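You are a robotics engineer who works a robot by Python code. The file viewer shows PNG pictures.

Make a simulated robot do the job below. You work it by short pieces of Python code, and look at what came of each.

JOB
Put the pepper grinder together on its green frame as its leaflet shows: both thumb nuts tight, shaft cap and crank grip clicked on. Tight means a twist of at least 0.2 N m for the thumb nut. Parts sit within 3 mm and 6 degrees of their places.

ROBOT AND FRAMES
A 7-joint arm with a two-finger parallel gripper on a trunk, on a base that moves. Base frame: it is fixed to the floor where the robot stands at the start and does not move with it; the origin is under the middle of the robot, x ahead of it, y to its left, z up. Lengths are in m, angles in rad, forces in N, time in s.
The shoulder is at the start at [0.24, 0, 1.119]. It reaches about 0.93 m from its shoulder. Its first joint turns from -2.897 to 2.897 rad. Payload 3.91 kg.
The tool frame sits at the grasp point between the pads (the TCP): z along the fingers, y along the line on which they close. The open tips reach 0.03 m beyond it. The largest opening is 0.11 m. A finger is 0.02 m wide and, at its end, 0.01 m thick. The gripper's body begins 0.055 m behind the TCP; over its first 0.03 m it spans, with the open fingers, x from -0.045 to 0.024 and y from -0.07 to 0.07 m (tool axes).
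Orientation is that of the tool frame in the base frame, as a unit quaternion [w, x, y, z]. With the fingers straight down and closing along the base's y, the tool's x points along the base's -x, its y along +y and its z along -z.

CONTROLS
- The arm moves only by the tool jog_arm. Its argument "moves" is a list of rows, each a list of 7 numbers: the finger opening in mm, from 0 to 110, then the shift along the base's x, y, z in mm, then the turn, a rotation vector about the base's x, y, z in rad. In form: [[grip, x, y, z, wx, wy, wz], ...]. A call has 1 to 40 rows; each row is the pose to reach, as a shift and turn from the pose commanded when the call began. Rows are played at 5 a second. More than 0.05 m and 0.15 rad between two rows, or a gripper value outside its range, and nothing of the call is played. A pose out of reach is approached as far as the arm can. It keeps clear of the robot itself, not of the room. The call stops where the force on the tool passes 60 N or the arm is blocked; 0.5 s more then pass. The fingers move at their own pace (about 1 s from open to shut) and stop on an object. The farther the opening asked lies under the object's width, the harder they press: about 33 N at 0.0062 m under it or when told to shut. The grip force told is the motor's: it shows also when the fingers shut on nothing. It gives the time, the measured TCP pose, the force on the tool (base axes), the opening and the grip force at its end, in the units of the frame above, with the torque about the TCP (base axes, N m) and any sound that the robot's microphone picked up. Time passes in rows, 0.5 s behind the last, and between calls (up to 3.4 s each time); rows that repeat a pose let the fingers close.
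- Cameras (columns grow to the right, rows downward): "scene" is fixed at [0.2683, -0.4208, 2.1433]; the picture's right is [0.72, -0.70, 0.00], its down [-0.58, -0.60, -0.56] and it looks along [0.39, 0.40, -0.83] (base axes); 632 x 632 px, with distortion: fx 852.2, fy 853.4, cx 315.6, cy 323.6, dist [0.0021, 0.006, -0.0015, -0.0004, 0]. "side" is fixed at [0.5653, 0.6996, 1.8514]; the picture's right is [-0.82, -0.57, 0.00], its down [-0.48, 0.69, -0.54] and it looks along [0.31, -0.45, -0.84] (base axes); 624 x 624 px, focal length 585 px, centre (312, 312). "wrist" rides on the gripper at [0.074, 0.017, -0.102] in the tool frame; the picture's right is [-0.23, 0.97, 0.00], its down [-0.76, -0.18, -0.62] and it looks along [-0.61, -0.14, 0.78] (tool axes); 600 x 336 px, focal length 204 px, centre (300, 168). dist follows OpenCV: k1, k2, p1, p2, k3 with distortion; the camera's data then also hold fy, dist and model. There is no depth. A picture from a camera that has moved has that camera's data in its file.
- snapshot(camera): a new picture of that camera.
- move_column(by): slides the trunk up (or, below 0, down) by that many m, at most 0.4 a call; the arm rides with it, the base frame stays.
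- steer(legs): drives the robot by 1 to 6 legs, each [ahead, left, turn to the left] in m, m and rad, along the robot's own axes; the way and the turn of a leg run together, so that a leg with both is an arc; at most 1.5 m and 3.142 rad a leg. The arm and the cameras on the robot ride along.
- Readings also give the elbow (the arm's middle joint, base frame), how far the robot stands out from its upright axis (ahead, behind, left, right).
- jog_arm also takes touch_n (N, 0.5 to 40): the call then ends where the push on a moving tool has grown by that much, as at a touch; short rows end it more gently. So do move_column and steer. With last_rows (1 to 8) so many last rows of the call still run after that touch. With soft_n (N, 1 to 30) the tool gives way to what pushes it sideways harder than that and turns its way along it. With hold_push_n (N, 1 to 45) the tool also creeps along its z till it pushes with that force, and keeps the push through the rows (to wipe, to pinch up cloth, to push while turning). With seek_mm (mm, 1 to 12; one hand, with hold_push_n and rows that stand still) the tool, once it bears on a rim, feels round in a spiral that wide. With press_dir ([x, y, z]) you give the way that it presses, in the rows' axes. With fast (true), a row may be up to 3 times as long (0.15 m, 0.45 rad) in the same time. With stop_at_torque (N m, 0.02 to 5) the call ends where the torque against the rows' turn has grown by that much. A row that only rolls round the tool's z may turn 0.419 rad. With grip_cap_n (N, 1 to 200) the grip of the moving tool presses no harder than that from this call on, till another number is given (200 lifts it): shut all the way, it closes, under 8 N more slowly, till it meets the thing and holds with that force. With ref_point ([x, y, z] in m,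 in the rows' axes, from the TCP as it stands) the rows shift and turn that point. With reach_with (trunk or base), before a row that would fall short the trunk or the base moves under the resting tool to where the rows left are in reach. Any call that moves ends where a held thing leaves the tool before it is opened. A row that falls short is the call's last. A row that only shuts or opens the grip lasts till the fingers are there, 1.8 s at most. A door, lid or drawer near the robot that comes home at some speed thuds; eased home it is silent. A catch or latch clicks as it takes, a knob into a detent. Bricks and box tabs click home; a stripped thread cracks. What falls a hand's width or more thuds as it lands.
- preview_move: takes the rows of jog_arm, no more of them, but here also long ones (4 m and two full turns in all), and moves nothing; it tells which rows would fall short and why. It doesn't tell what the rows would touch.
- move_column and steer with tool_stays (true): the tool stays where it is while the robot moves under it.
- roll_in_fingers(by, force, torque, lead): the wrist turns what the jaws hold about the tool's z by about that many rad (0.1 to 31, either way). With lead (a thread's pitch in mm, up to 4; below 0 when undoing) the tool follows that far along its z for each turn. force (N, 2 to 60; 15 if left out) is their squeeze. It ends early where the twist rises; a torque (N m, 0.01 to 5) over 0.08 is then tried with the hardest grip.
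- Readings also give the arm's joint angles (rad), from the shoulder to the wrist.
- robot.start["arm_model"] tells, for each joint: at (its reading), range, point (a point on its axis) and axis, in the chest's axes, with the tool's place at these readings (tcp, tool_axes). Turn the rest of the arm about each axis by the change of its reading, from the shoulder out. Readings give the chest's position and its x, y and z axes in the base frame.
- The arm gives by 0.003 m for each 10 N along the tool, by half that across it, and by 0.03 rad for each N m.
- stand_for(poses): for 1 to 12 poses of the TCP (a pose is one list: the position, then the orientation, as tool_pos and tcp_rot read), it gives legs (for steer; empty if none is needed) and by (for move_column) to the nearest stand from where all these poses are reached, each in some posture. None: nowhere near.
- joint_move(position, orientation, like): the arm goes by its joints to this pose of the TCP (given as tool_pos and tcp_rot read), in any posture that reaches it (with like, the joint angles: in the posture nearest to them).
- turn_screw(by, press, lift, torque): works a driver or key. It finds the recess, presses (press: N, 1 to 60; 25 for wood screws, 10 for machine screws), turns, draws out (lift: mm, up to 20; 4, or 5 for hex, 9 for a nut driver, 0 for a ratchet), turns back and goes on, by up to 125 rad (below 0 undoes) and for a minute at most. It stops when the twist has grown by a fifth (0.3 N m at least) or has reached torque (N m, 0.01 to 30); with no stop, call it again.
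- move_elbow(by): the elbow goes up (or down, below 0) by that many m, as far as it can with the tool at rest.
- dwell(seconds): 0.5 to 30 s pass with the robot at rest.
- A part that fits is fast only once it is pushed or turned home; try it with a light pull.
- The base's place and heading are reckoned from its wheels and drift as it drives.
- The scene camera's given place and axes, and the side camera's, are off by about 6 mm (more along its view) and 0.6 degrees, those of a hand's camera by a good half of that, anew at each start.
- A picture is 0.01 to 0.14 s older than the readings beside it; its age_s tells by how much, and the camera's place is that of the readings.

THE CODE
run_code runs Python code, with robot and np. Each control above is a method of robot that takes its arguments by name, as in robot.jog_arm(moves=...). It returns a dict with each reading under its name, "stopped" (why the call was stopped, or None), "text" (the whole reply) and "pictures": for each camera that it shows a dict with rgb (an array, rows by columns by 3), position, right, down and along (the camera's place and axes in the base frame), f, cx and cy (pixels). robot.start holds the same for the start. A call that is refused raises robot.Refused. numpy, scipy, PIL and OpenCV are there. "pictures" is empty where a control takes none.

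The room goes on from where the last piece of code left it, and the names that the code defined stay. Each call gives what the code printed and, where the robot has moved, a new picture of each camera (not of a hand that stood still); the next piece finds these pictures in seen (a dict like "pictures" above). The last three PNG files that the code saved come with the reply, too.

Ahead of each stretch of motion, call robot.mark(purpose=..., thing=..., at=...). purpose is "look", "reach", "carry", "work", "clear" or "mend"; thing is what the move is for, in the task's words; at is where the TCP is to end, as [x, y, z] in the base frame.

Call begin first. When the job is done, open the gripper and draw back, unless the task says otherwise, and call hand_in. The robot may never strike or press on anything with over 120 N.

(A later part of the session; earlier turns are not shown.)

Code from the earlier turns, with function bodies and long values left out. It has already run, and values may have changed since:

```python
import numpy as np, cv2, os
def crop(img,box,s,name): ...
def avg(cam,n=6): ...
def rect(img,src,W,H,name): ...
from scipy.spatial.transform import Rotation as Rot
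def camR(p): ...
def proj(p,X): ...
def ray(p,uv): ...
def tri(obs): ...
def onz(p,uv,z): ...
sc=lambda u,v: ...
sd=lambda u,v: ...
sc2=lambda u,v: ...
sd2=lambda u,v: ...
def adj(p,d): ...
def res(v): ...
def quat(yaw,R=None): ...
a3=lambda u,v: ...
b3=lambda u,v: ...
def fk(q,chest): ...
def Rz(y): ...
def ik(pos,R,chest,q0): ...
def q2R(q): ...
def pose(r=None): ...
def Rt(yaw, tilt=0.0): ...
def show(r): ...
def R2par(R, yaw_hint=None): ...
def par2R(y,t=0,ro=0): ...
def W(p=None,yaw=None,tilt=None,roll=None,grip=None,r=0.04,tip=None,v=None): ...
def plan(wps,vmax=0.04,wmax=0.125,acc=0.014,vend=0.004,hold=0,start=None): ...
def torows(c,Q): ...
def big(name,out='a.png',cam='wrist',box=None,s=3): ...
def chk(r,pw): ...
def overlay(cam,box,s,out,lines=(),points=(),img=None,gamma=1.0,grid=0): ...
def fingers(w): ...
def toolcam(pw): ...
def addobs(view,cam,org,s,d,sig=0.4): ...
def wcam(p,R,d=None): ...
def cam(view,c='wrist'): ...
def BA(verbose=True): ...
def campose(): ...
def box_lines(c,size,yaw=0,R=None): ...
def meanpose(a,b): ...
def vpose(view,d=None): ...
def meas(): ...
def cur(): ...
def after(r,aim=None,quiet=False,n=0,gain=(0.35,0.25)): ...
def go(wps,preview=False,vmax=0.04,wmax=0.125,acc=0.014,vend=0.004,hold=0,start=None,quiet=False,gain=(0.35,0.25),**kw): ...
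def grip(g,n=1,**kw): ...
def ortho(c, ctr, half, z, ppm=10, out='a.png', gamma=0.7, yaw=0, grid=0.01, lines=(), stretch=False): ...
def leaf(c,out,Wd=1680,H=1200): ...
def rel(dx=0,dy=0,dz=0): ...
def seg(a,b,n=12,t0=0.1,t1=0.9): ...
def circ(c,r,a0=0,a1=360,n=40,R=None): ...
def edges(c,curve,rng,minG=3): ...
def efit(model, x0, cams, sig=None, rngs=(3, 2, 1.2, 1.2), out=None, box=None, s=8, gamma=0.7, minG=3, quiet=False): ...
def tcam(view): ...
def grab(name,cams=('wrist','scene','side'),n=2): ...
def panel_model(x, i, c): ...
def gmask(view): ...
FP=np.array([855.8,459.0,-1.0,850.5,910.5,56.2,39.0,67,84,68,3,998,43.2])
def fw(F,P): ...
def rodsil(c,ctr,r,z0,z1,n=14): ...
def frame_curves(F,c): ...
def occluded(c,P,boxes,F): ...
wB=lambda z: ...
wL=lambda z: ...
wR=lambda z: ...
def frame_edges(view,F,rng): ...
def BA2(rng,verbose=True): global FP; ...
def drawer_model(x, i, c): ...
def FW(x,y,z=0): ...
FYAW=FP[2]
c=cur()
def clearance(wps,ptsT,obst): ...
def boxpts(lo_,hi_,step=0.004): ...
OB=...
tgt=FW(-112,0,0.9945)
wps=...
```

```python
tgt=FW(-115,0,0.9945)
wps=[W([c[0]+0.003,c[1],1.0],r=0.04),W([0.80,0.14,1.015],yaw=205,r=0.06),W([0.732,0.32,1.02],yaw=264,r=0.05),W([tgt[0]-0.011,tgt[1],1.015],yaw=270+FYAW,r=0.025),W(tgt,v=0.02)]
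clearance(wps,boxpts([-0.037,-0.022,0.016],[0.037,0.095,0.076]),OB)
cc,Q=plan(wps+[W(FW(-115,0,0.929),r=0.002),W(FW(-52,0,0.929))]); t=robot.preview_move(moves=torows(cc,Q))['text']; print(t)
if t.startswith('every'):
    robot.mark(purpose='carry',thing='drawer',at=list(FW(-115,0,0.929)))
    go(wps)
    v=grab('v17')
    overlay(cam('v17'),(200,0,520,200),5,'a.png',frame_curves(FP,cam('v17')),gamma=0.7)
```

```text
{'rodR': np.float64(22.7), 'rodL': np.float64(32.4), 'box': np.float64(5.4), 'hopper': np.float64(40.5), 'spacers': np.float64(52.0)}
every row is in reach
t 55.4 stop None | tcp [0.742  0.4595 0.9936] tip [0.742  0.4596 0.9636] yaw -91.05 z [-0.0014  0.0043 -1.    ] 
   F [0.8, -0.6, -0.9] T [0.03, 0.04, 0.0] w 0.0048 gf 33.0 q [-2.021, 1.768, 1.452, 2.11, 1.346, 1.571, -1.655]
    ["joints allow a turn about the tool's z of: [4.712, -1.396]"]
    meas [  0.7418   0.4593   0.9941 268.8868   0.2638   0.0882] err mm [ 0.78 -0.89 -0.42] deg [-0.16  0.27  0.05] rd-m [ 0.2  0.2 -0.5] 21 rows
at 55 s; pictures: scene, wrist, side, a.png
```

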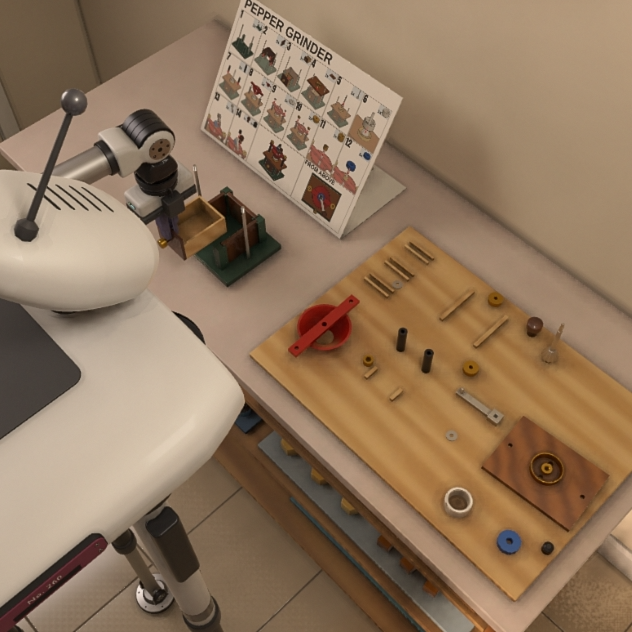

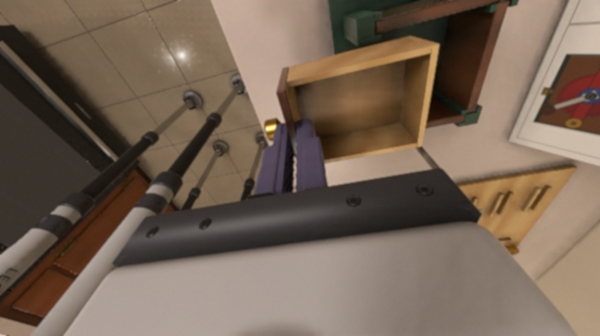

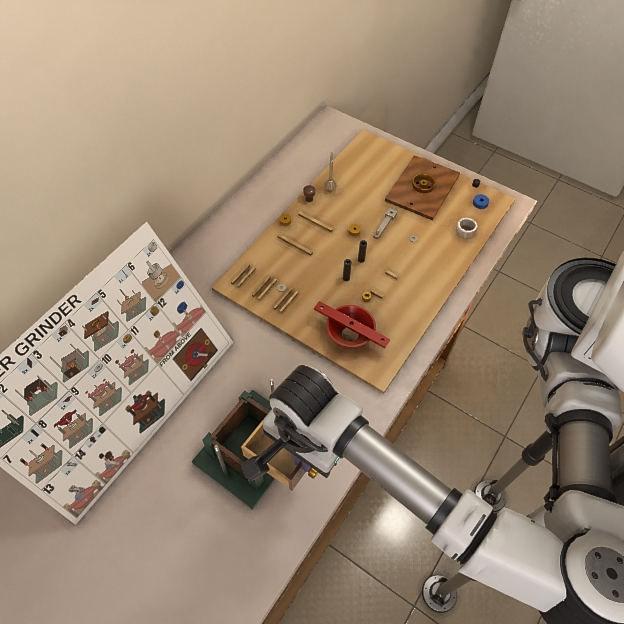

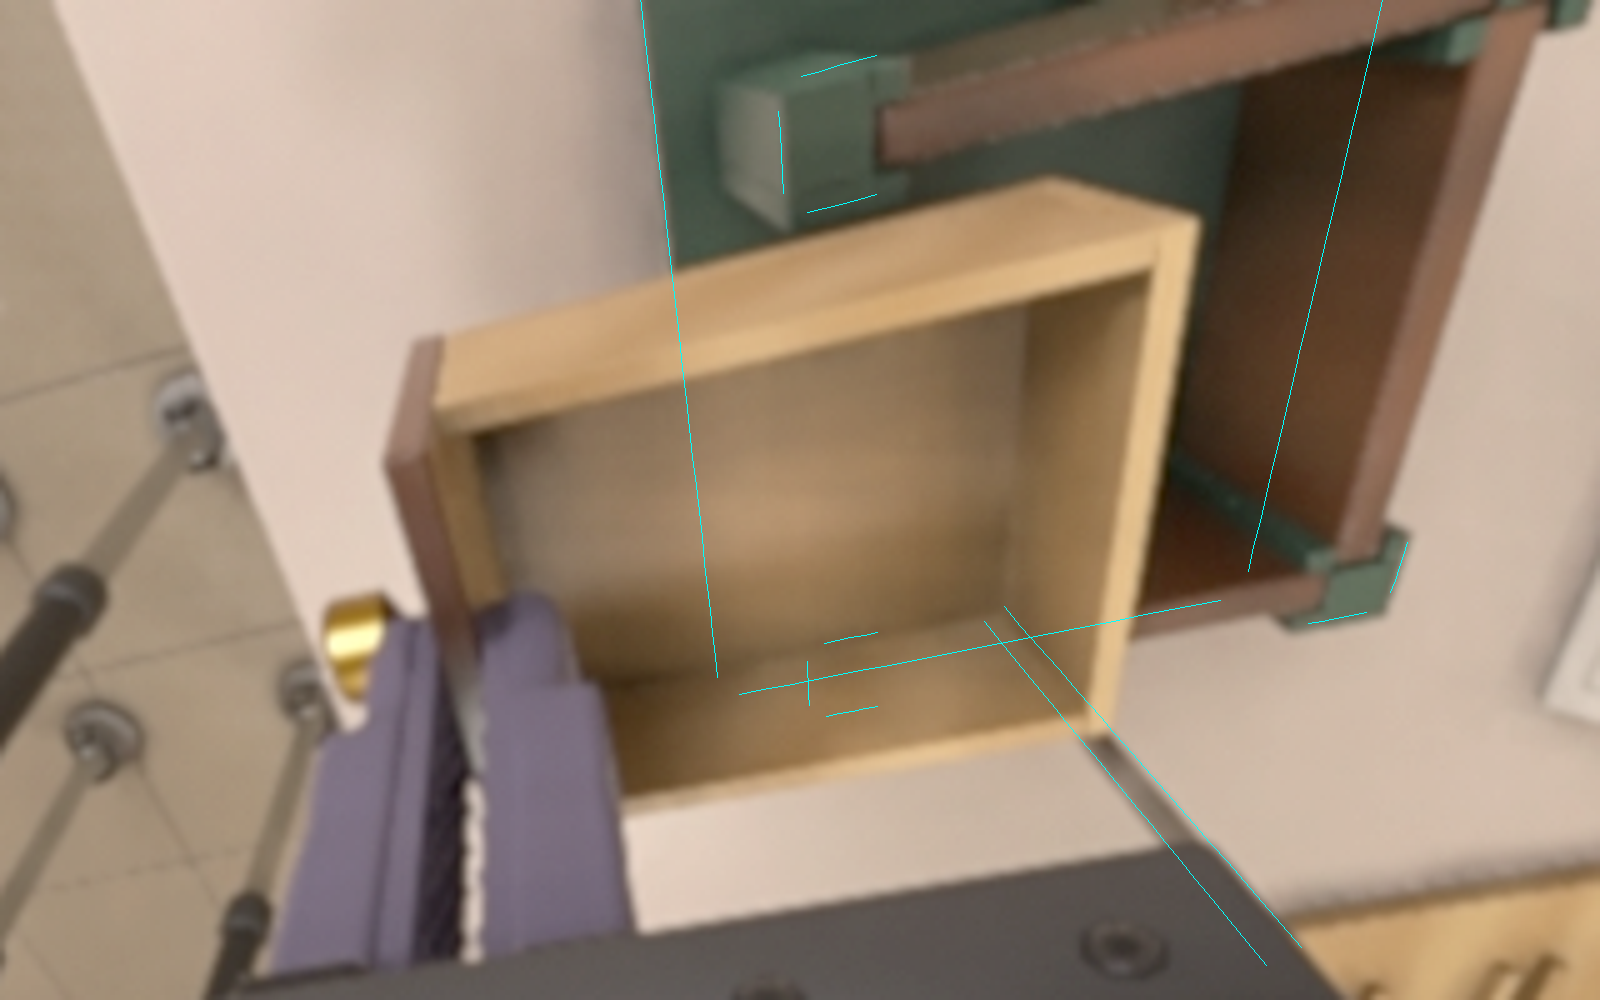

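```python
FC=FP[:2]/1000
ortho(cam('v17'),FW(-50,25),(0.08,0.045),0.913,9,'a.png',yaw=FYAW,gamma=0.7)
print((cam('v17')['position']-FW(0,0))@Rz(np.radians(FYAW)),(vpose('v17')[0]-FW(0,0))@Rz(np.radians(FYAW)))
```

```text
[-0.0943  0.0712  1.0993] [-0.1142 -0.0009  0.9941]
at 55 s; pictures: a.png
```

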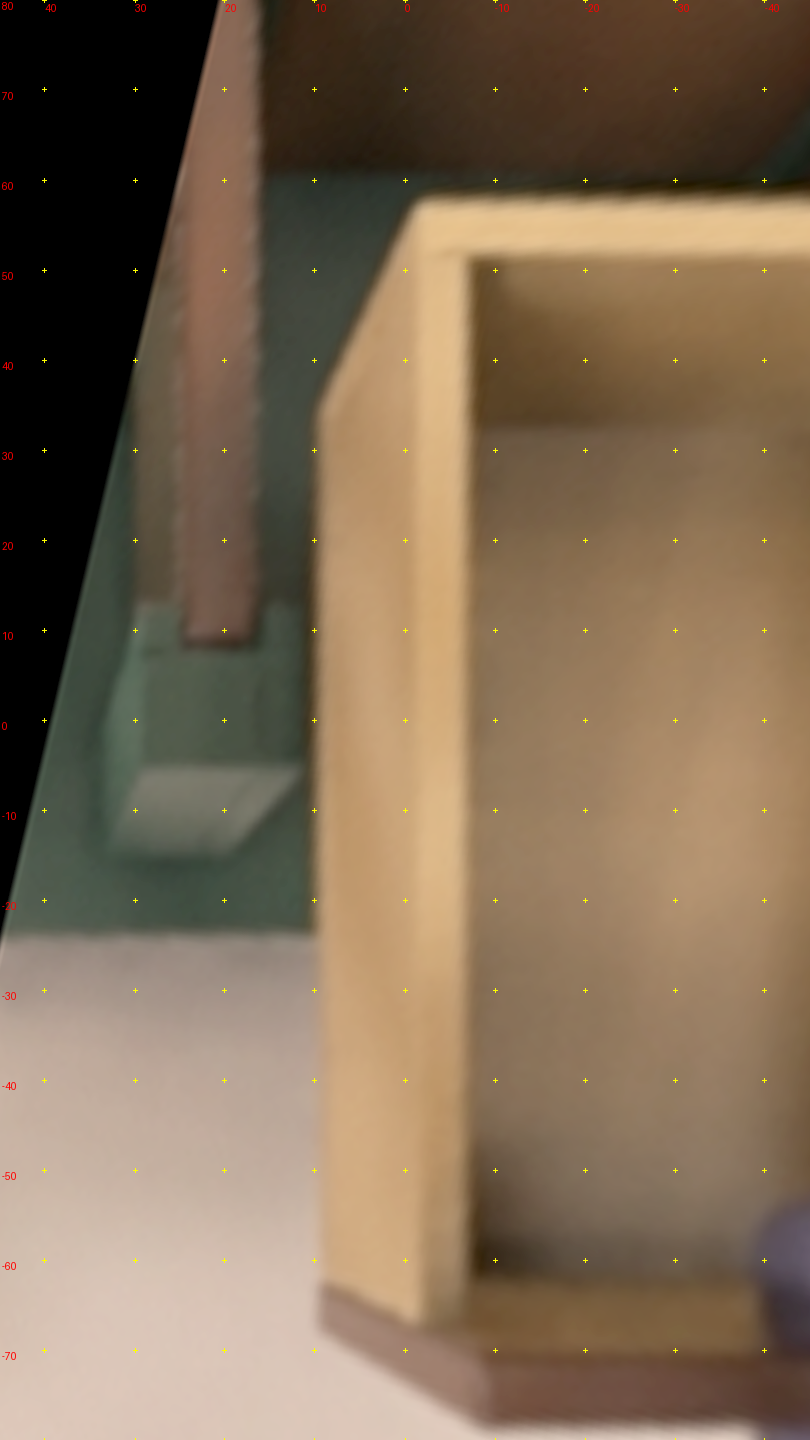

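```python
def frel(dx=0,dy=0,dz=0): return cur()[:3]+Rz(np.radians(FYAW))@np.array([dx,dy,dz])/1000
c=cur()
go([W(frel(0,-1.0,-3),yaw=c[3]-0.2,tilt=c[4]-0.1,r=0.001),W(frel(0,-1.0,-65.3),r=0.006),W(frel(63.0,-1.0,-65.5))],vmax=0.005,vend=0.002,touch_n=4)
v=grab('v18')
ortho(cam('v18'),FW(0,0),(0.09,0.075),0.913,7,'a.png',yaw=FYAW,gamma=0.7)
```

```text
t 61.5 stop stopped in row 26: the force on the tool changed by as much as was asked; the commanded pose now lies on the row's line, as far along as the tool got | tcp [0.8043 0.4586 0.9289] tip [0.8044 0.4585 0.8989] yaw -90.97 z [ 0.0028 -0.0029 -1.    ] 
   F [-1.2, -0.3, -0.5] T [-0.01, 0.06, 0.07] w 0.0048 gf 32.5 q [-1.833, 1.696, 1.606, 2.005, 1.47, 1.485, -1.719]
    ["joints allow a turn about the tool's z of: [4.712, -1.222]", "stopped in row 26: the force on the tool changed by as much as was asked; the commanded pose now lies on the row's line, as far along as the tool got"]
    meas [  0.8038   0.4582   0.9288 268.9132  -0.1091  -0.135 ] err mm [-0.42  0.31 -0.08] deg [ 0.1  -0.07 -0.18] rd-m [0.5 0.4 0.1] 26 rows
at 62 s; pictures: scene, wrist, side, a.png
```

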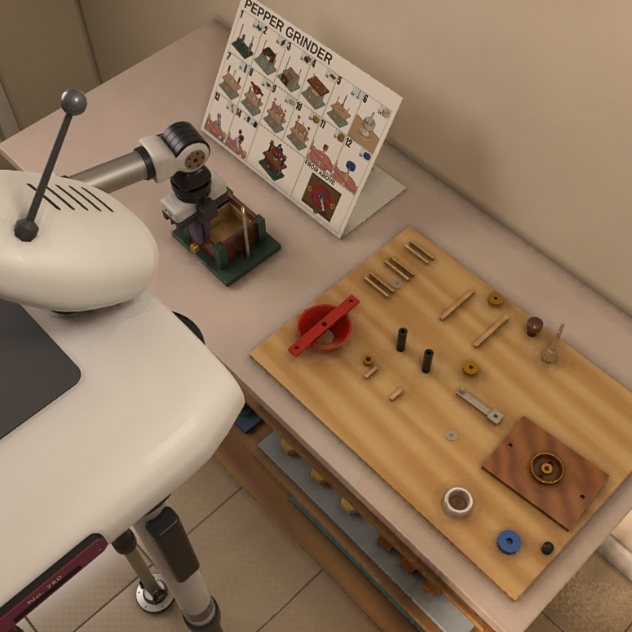

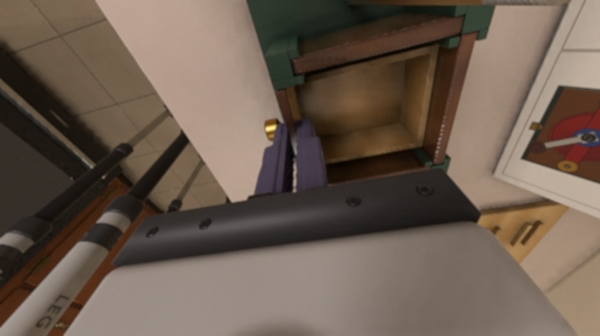

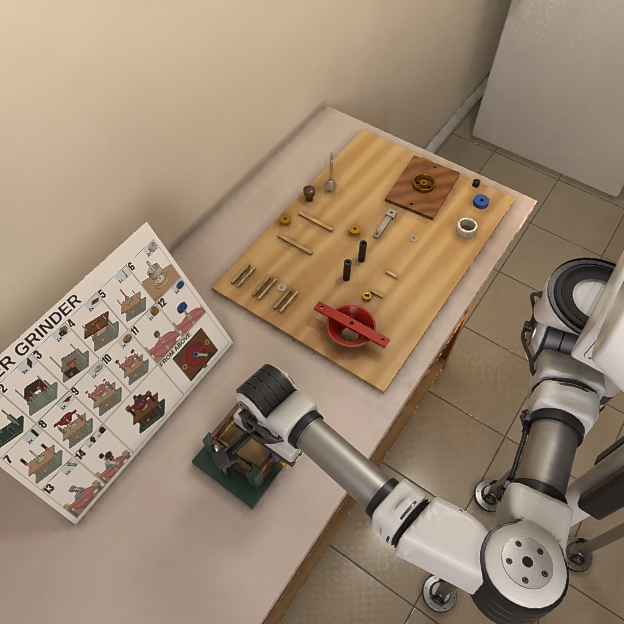

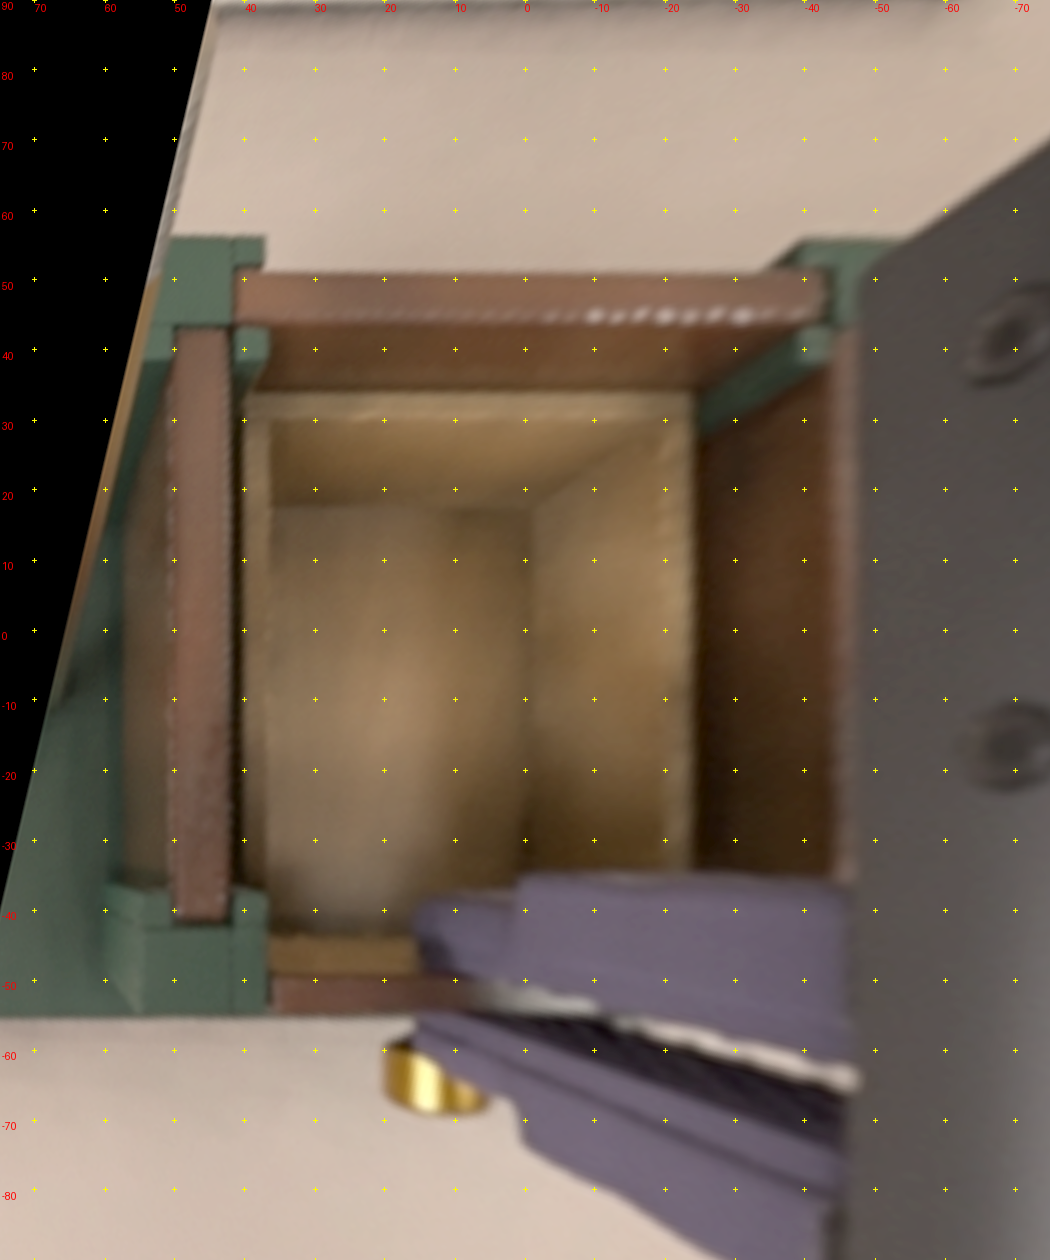

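```python
CS,CD=cam('s','scene'),cam('s','side')
def deck_model(x,i,c):
    # cx,cy,ztop,yaw,L,Wd,ringR,ringH
    R=Rz(np.radians(x[3])); o=x[:3]/1000; P=lambda a,b,z=0:o+R@np.array([a,b,z])/1000; l,w=x[4]/2,x[5]/2
    cl=(c['position']-o)@R*1000; L=[]
    for sg in(1,-1):
        if sg*cl[0]<l+1: L.append(seg(P(sg*l,-w),P(sg*l,w),20))
        if sg*cl[1]<w+1: L.append(seg(P(-l,sg*w),P(l,sg*w),20))
    a=np.degrees(np.arctan2(*(o-c['position'])[1::-1]))
    L.append(circ(P(0,0,x[7]),x[6]/1000,a-80,a+80,20)); L.append(circ(P(0,0,0),x[6]/1000,a+110,a+250,16))
    return L
xk=efit(deck_model,[913,-268.2,859.2,95.2,165,125,26,10],[CS,CD],[0.5,0.5,0.5,0.3,3,3,3,4],rngs=(2,1.2,1),out='a.png',s=7)
```

```text
fit [ 912.573  -268.3826  858.515    95.2312  164.0671  120.6681   25.4616    8.6682] +- [0.1975 0.1794 0.4064 0.1276 0.5147 0.4961 0.2168 0.7546] rms px 0.29
at 62 s; pictures: a.png
```

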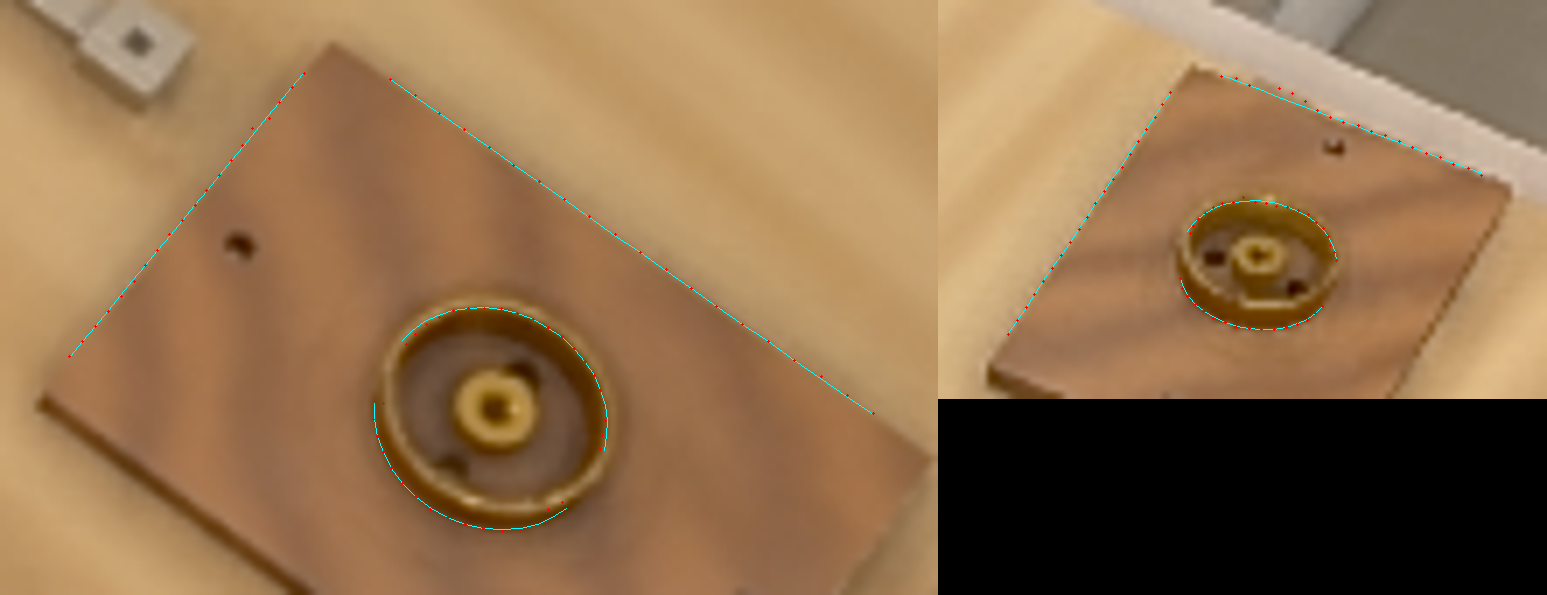

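```python
robot.mark(purpose='clear',thing='drawer',at=[0.804,0.458,1.05])
grip(16)
robot.mark(purpose='reach',thing='deck',at=[0.9127,-0.2682,0.890])
c=cur()
wps=[W([c[0],c[1],1.06],r=0.04),W([0.83,0.10,1.06],r=0.15,yaw=185,grip=50),W(tip=[0.9127,-0.2682,0.97],yaw=95.2,tilt=0,roll=0,grip=68,r=0.05),W(tip=[0.9127,-0.2682,0.895],v=0.025)]
def safe(wps,extra=(),**kw):
    cc,Q=plan(list(wps)+list(extra),**{k:v for k,v in kw.items() if k in('vmax','wmax','acc','vend','hold')}); rows=torows(cc,Q)
    t=robot.preview_move(moves=rows[:40] if len(rows)<=40 else rows[::2][-40:])['text']
    if not t.startswith('every'): print('PREVIEW:',t); raise SystemExit
    return go(wps,**kw)
safe(wps,vmax=0.045,wmax=0.135)
v=grab('v19')
ortho(cam('v19'),[0.9127,-0.2682],(0.07,0.09),0.8585,7,'a.png',yaw=5.2,gamma=0.7)
```

```text
t 62.3 stop None | tcp [0.8043 0.4587 0.929 ] tip [0.8044 0.4586 0.899 ] yaw -90.97 z [ 0.0028 -0.0029 -1.    ] 
   F [-0.3, -0.5, -0.5] T [0.0, -0.03, -0.02] w 0.0159 gf 0.0 q [-1.833, 1.696, 1.606, 2.005, 1.47, 1.485, -1.719]
    ['mean force: [-0.2, 0.04, -0.15]', "joints allow a turn about the tool's z of: [4.712, -1.222]"]
    meas [  0.8039   0.4583   0.9289 268.9132  -0.106   -0.1352] err mm [0.05 0.11 0.1 ] deg [ 0.  0. -0.] rd-m [0.4 0.4 0.1] 0 rows
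t 68.7 stop None | tcp [ 0.9129 -0.2681  0.9243] tip [ 0.9129 -0.268   0.8943] yaw 95.11 z [-0.0001  0.0028 -1.    ] 
   F [0.3, 0.3, 0.2] T [-0.01, -0.01, -0.02] w 0.067 gf 0.2 q [0.016, 1.667, 1.639, 1.513, 1.475, 1.511, -0.042]
    ["joints allow a turn about the tool's z of: [2.967, -2.967]"]
    meas [ 0.9124 -0.2687  0.925  95.094  -0.1493  0.06  ] err mm [-0.27 -0.5  -0.04] deg [-0.11 -0.15  0.06] rd-m [ 0.5  0.6 -0.7] 30 rows
at 69 s; pictures: scene, wrist, side, a.png
```

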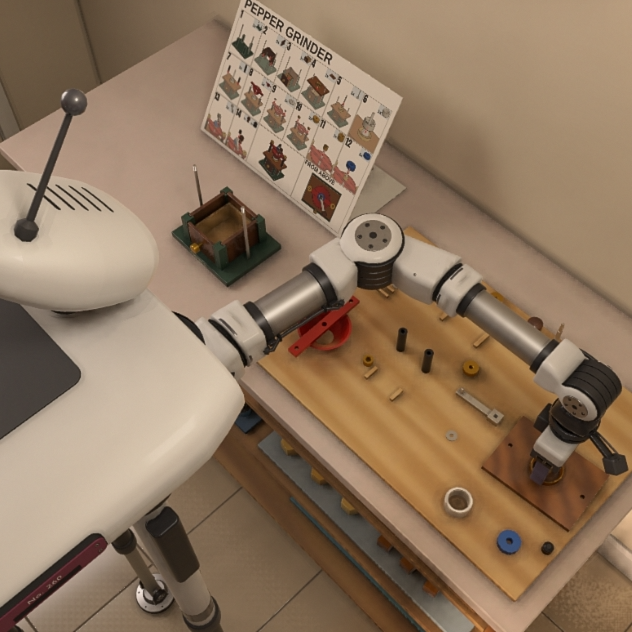

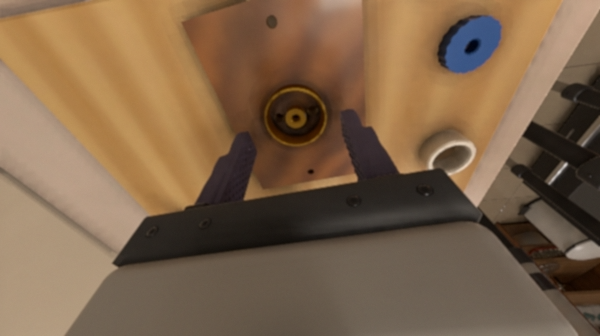

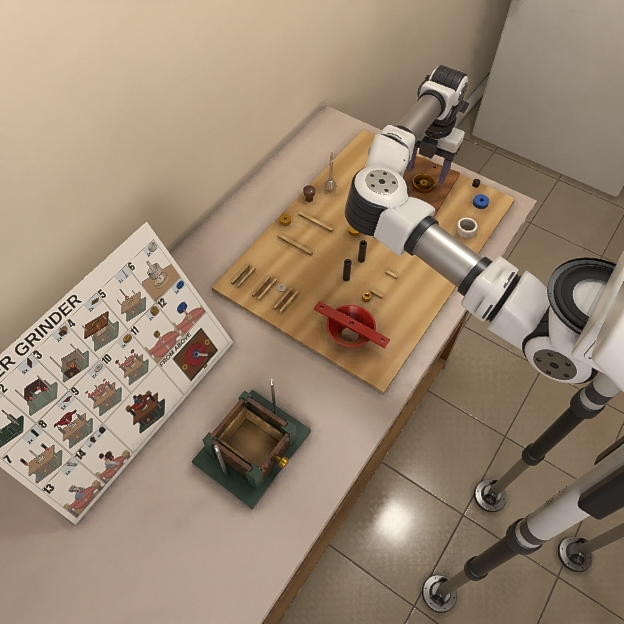

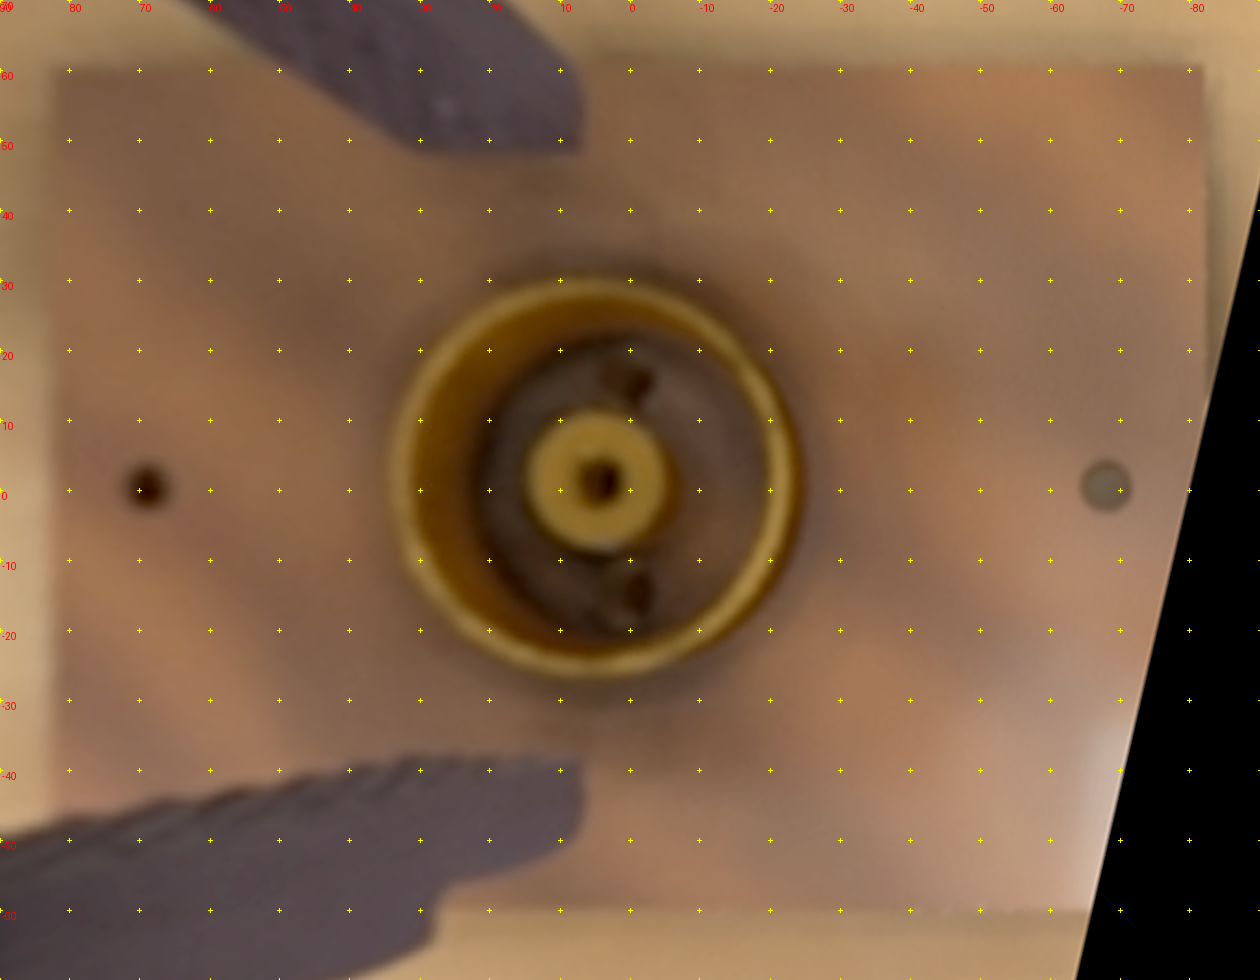

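```python
go([W(tip=[0.9132,-0.2681,0.875],yaw=95.2,tilt=0,roll=0,grip=62,r=0.005),W(tip=[0.9132,-0.2681,0.856])],vmax=0.005,vend=0.002,touch_n=2.5)
v=grab('v20')
```

```text
t 70.9 stop stopped in row 8: the force on the tool changed by as much as was asked; the commanded pose now lies on the row's line, as far along as the tool got | tcp [ 0.9126 -0.2682  0.8917] tip [ 0.9126 -0.2682  0.8617] yaw 95.11 z [ 0.0013  0.0015 -1.    ] 
   F [-0.3, 0.1, 0.9] T [0.01, 0.06, -0.02] w 0.0626 gf 0.1 q [0.017, 1.625, 1.679, 1.508, 1.511, 1.468, -0.04]
    ["joints allow a turn about the tool's z of: [2.967, -2.967]", "stopped in row 8: the force on the tool changed by as much as was asked; the commanded pose now lies on the row's line, as far along as the tool got"]
    meas [ 0.9124 -0.2688  0.8919 95.0556 -0.096   0.1206] err mm [-0.83 -0.67  5.95] deg [-0.14 -0.1   0.12] rd-m [ 0.2  0.6 -0.2] 8 rows
at 71 s; pictures: scene, wrist, side
```

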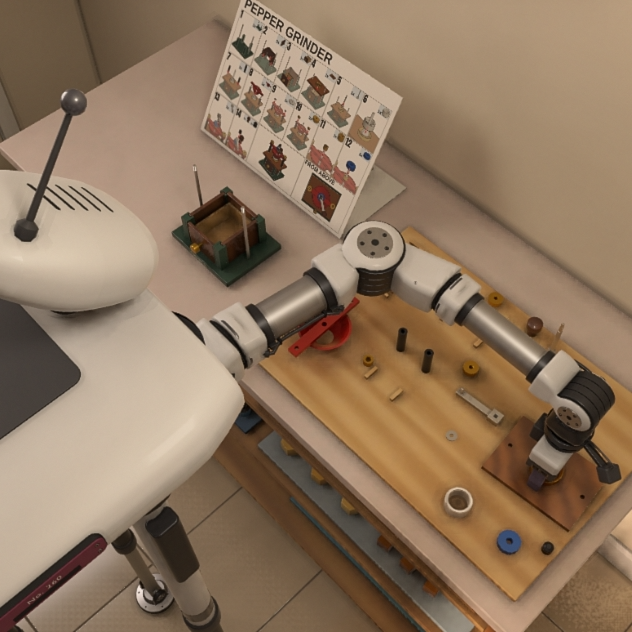

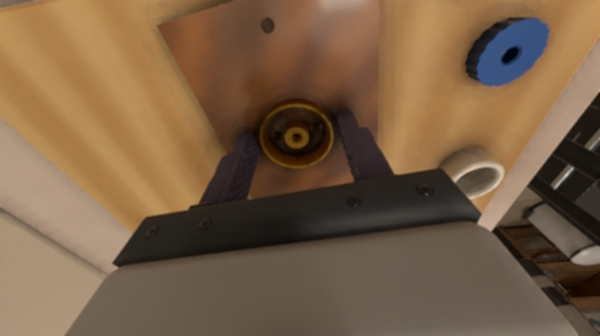

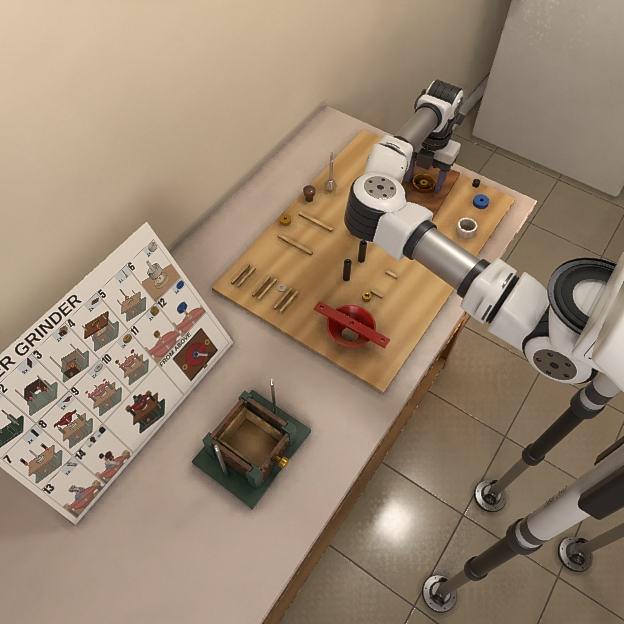

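```python
go([W(rel(0,0,0.5),grip=0)],vmax=0.005,hold=4)
v=grab('v21')
def deck2(x,i,c):
    # cx,cy,ztop,yaw(of the long axis),rx,ry tilt,L,Wd,ringR,ringH,hole half spacing,hole r
    R=Rz(np.radians(x[3]))@Rot.from_rotvec(np.radians([x[4],x[5],0])).as_matrix(); o=x[:3]/1000+OFF[i]; P=lambda a,b,z=0:o+R@np.array([a,b,z])/1000; l,w=x[6]/2,x[7]/2
    L=[seg(P(-l,-w),P(5,-w),20),seg(P(-60,w),P(5,w),20),seg(P(-l,-w),P(-l,-10),10),circ(P(-x[10],0),x[11]/1000,n=24,R=R),circ(P(0,0,x[9]),x[8]/1000,-50,50,16,R=R),circ(P(0,0,x[9]),x[8]/1000,130,230,16,R=R)]
    if FAR[i]: L.append(circ(P(x[10],0),x[11]/1000,n=16,R=R))
    return L
OFF=[np.zeros(3)]*2;FAR=[1,0]
xk=efit(deck2,[913,-268.1,859.5,95.2,0,0,164,120,23.5,12,68.1,3.6],[cam('v19'),cam('v20')],[1,1,2,.5,.1,.1,2,2,2,2,.1,.5],rngs=(2,1.2,1),out='a.png',s=5)
print(vpose('v20')[0])
```

```text
t 72.5 stop None | tcp [ 0.9126 -0.2683  0.8918] tip [ 0.9126 -0.2683  0.8618] yaw 95.11 z [ 0.0013  0.0015 -1.    ] 
   F [0.0, 0.8, 1.0] T [0.11, 0.15, -0.03] w 0.0513 gf 33.2 q [0.017, 1.625, 1.679, 1.51, 1.511, 1.468, -0.042]
    ['mean force: [-0.27, 0.1, 0.09]', "joints allow a turn about the tool's z of: [2.967, -2.967]"]
    meas [ 0.9124 -0.2688  0.8921 95.0641 -0.0844  0.1168] err mm [-0.02 -0.07 -0.37] deg [ 0.01  0.01 -0.  ] rd-m [ 0.2  0.5 -0.3] 5 rows
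fit [ 912.6869 -268.05    858.9793   95.5396    1.0898    0.0607  165.2469  121.2729   24.0713   11.0581   68.1262    3.6786] +- [0.0897 0.1326 0.6279 0.0845 0.2212 0.1632 0.3417 0.517  0.0743 0.5719 0.1065 0.0491] rms px 0.55
[ 0.9124 -0.2688  0.8919]
at 73 s; pictures: scene, wrist, side, a.png
```

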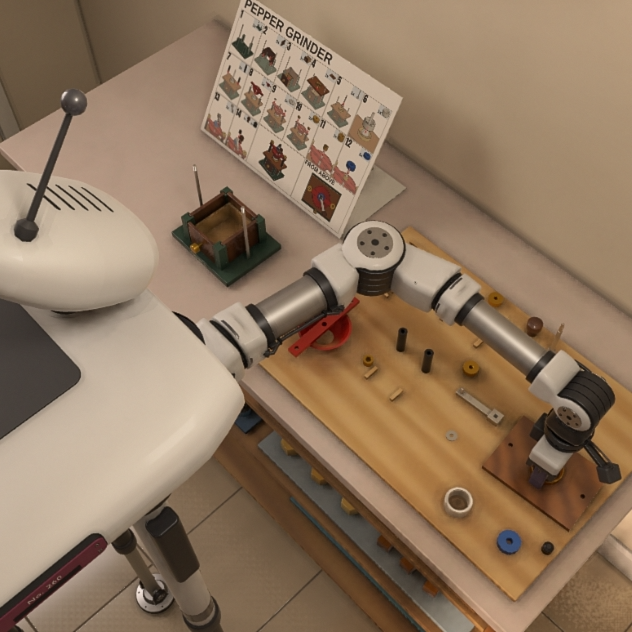

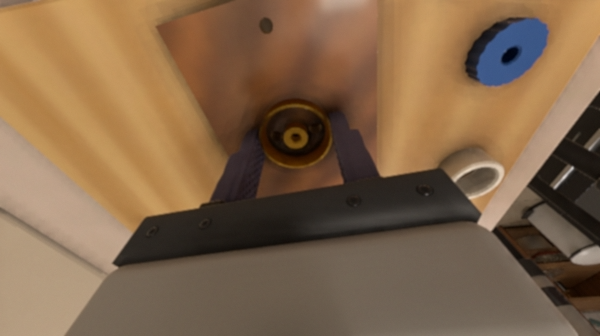

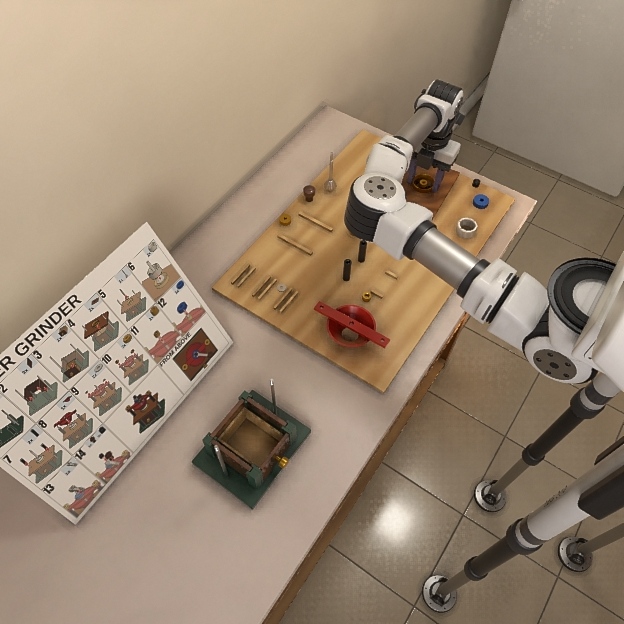

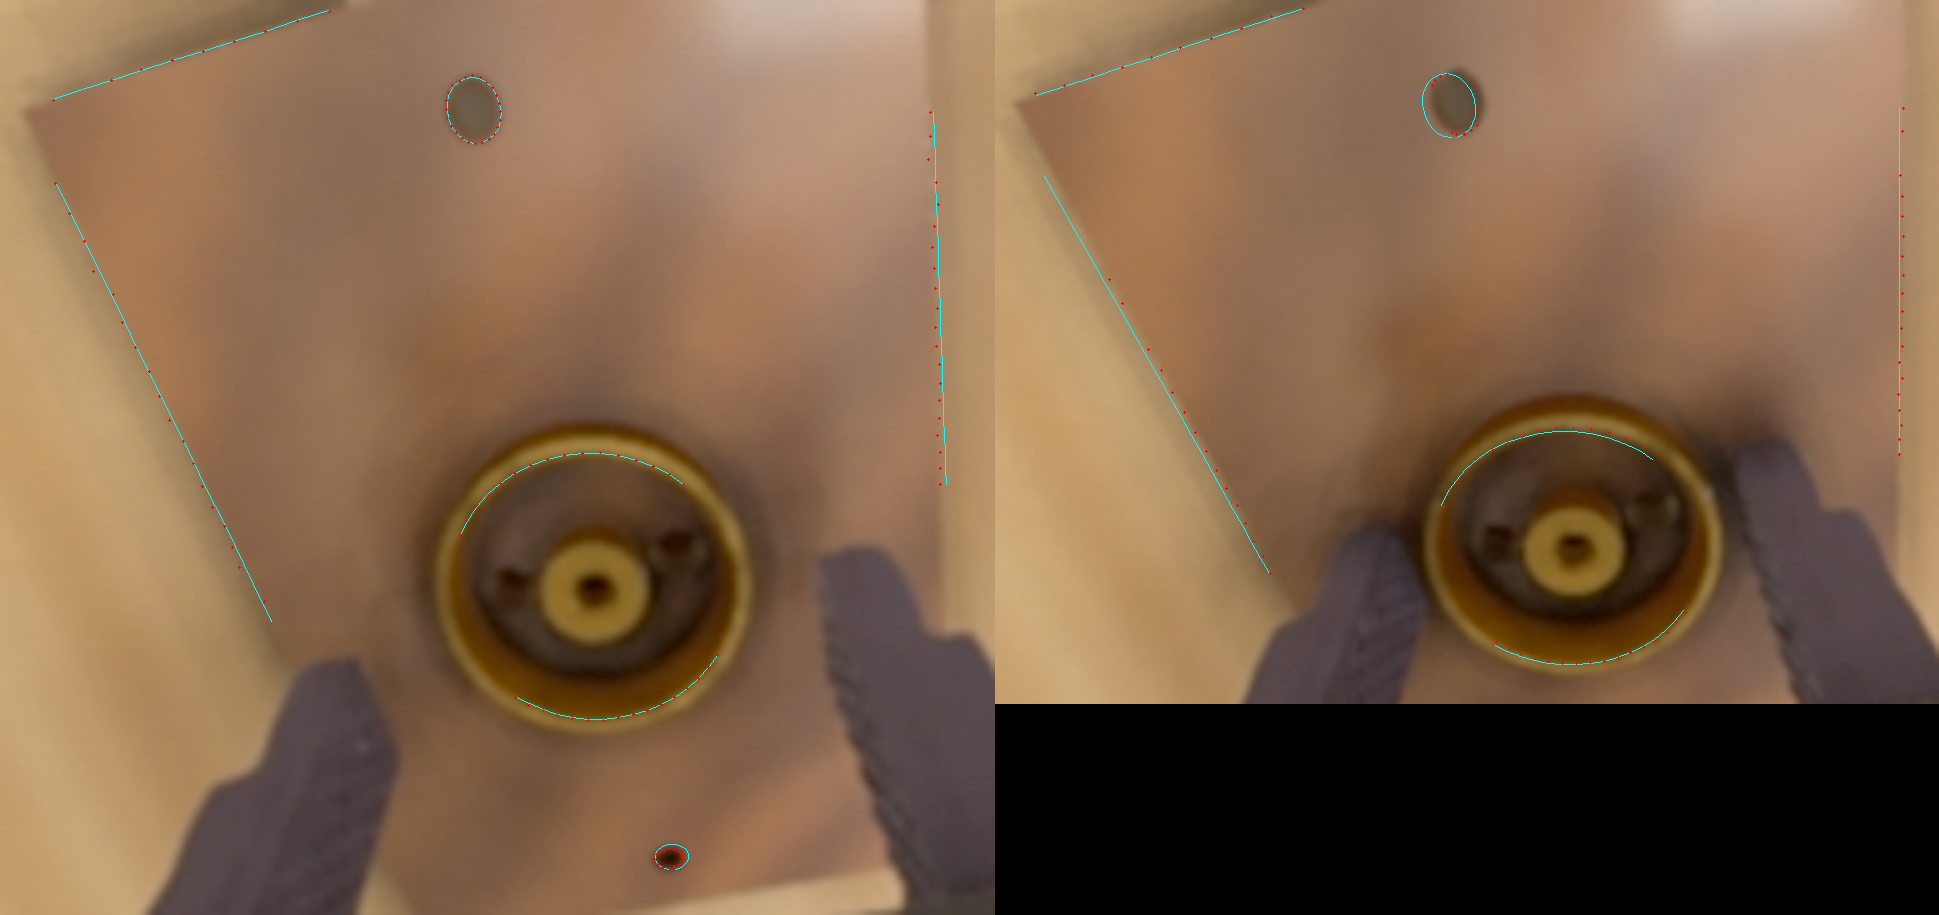

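```python
OFF=[np.zeros(3)];FAR=[0]
xk=efit(deck2,[0,0.5,-32.7,95.2,0,0,164.5,120.7,24.0,11.5,68.1,3.65],[tcam('v21')],[1,1,1,.7,.05,.05,.5,.5,.3,.7,.05,.2],rngs=(2.5,1.5,1),out='a.png',s=5)
c=cur(); print(c)
dyaw=xk[3]-c[3]; off=Rz(np.radians(90+FYAW-xk[3]))@np.r_[xk[:2],0]/1000
tgt=FW(0,0,1.052)-off; print(dyaw,off,tgt)
robot.mark(purpose='carry',thing='deck',at=[tgt[0],tgt[1],0.956])
wps=[W([c[0],c[1],1.02],r=0.07),W([0.87,0.15,1.09],r=0.12),W([tgt[0],tgt[1],1.09],yaw=90+FYAW-dyaw,r=0.03),W(tgt,v=0.02)]
safe(wps,vmax=0.038)
v=grab('v22')
overlay(cam('v22'),(140,0,420,200),6,'b.png',[circ(FW(0,s_*68.1,1.0012),0.003) for s_ in(1,-1)],gamma=0.7)
```

```text
fit [  0.191    0.4685 -33.1704  95.3363  -0.0158   0.001  164.4643 120.2467  24.0295  11.394   68.1029   3.7072] +- [0.0945 0.0712 0.5573 0.0857 0.0549 0.0495 0.223  0.4838 0.0609 0.5173 0.049  0.0371] rms px 0.13
[ 0.9124 -0.2688  0.8923 95.0577 -0.0931  0.1196  0.    ]
0.2786309299403342 [0.0002 0.0004 0.    ] [0.8557 0.4579 1.052 ]
t 78.2 stop None | tcp [0.8566 0.461  1.0508] tip [0.8566 0.461  1.0208] yaw 88.70 z [ 0.  0. -1.] 
   F [-0.6, -1.0, -1.3] T [-0.01, -0.05, -0.02] w 0.0513 gf 32.9 q [-1.672, 1.777, 1.375, 1.792, 1.325, 1.714, 1.435]
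    ["joints allow a turn about the tool's z of: [1.571, -1.92]"]
    meas [ 0.8563  0.4596  1.0504 88.6876 -0.0005 -0.0298] err mm [ 0.52  1.71 -1.61] deg [-0.08  0.09 -0.15] rd-m [0.3 1.4 0.4] 26 rows
at 78 s; pictures: scene, wrist, side, a.png, b.png
```

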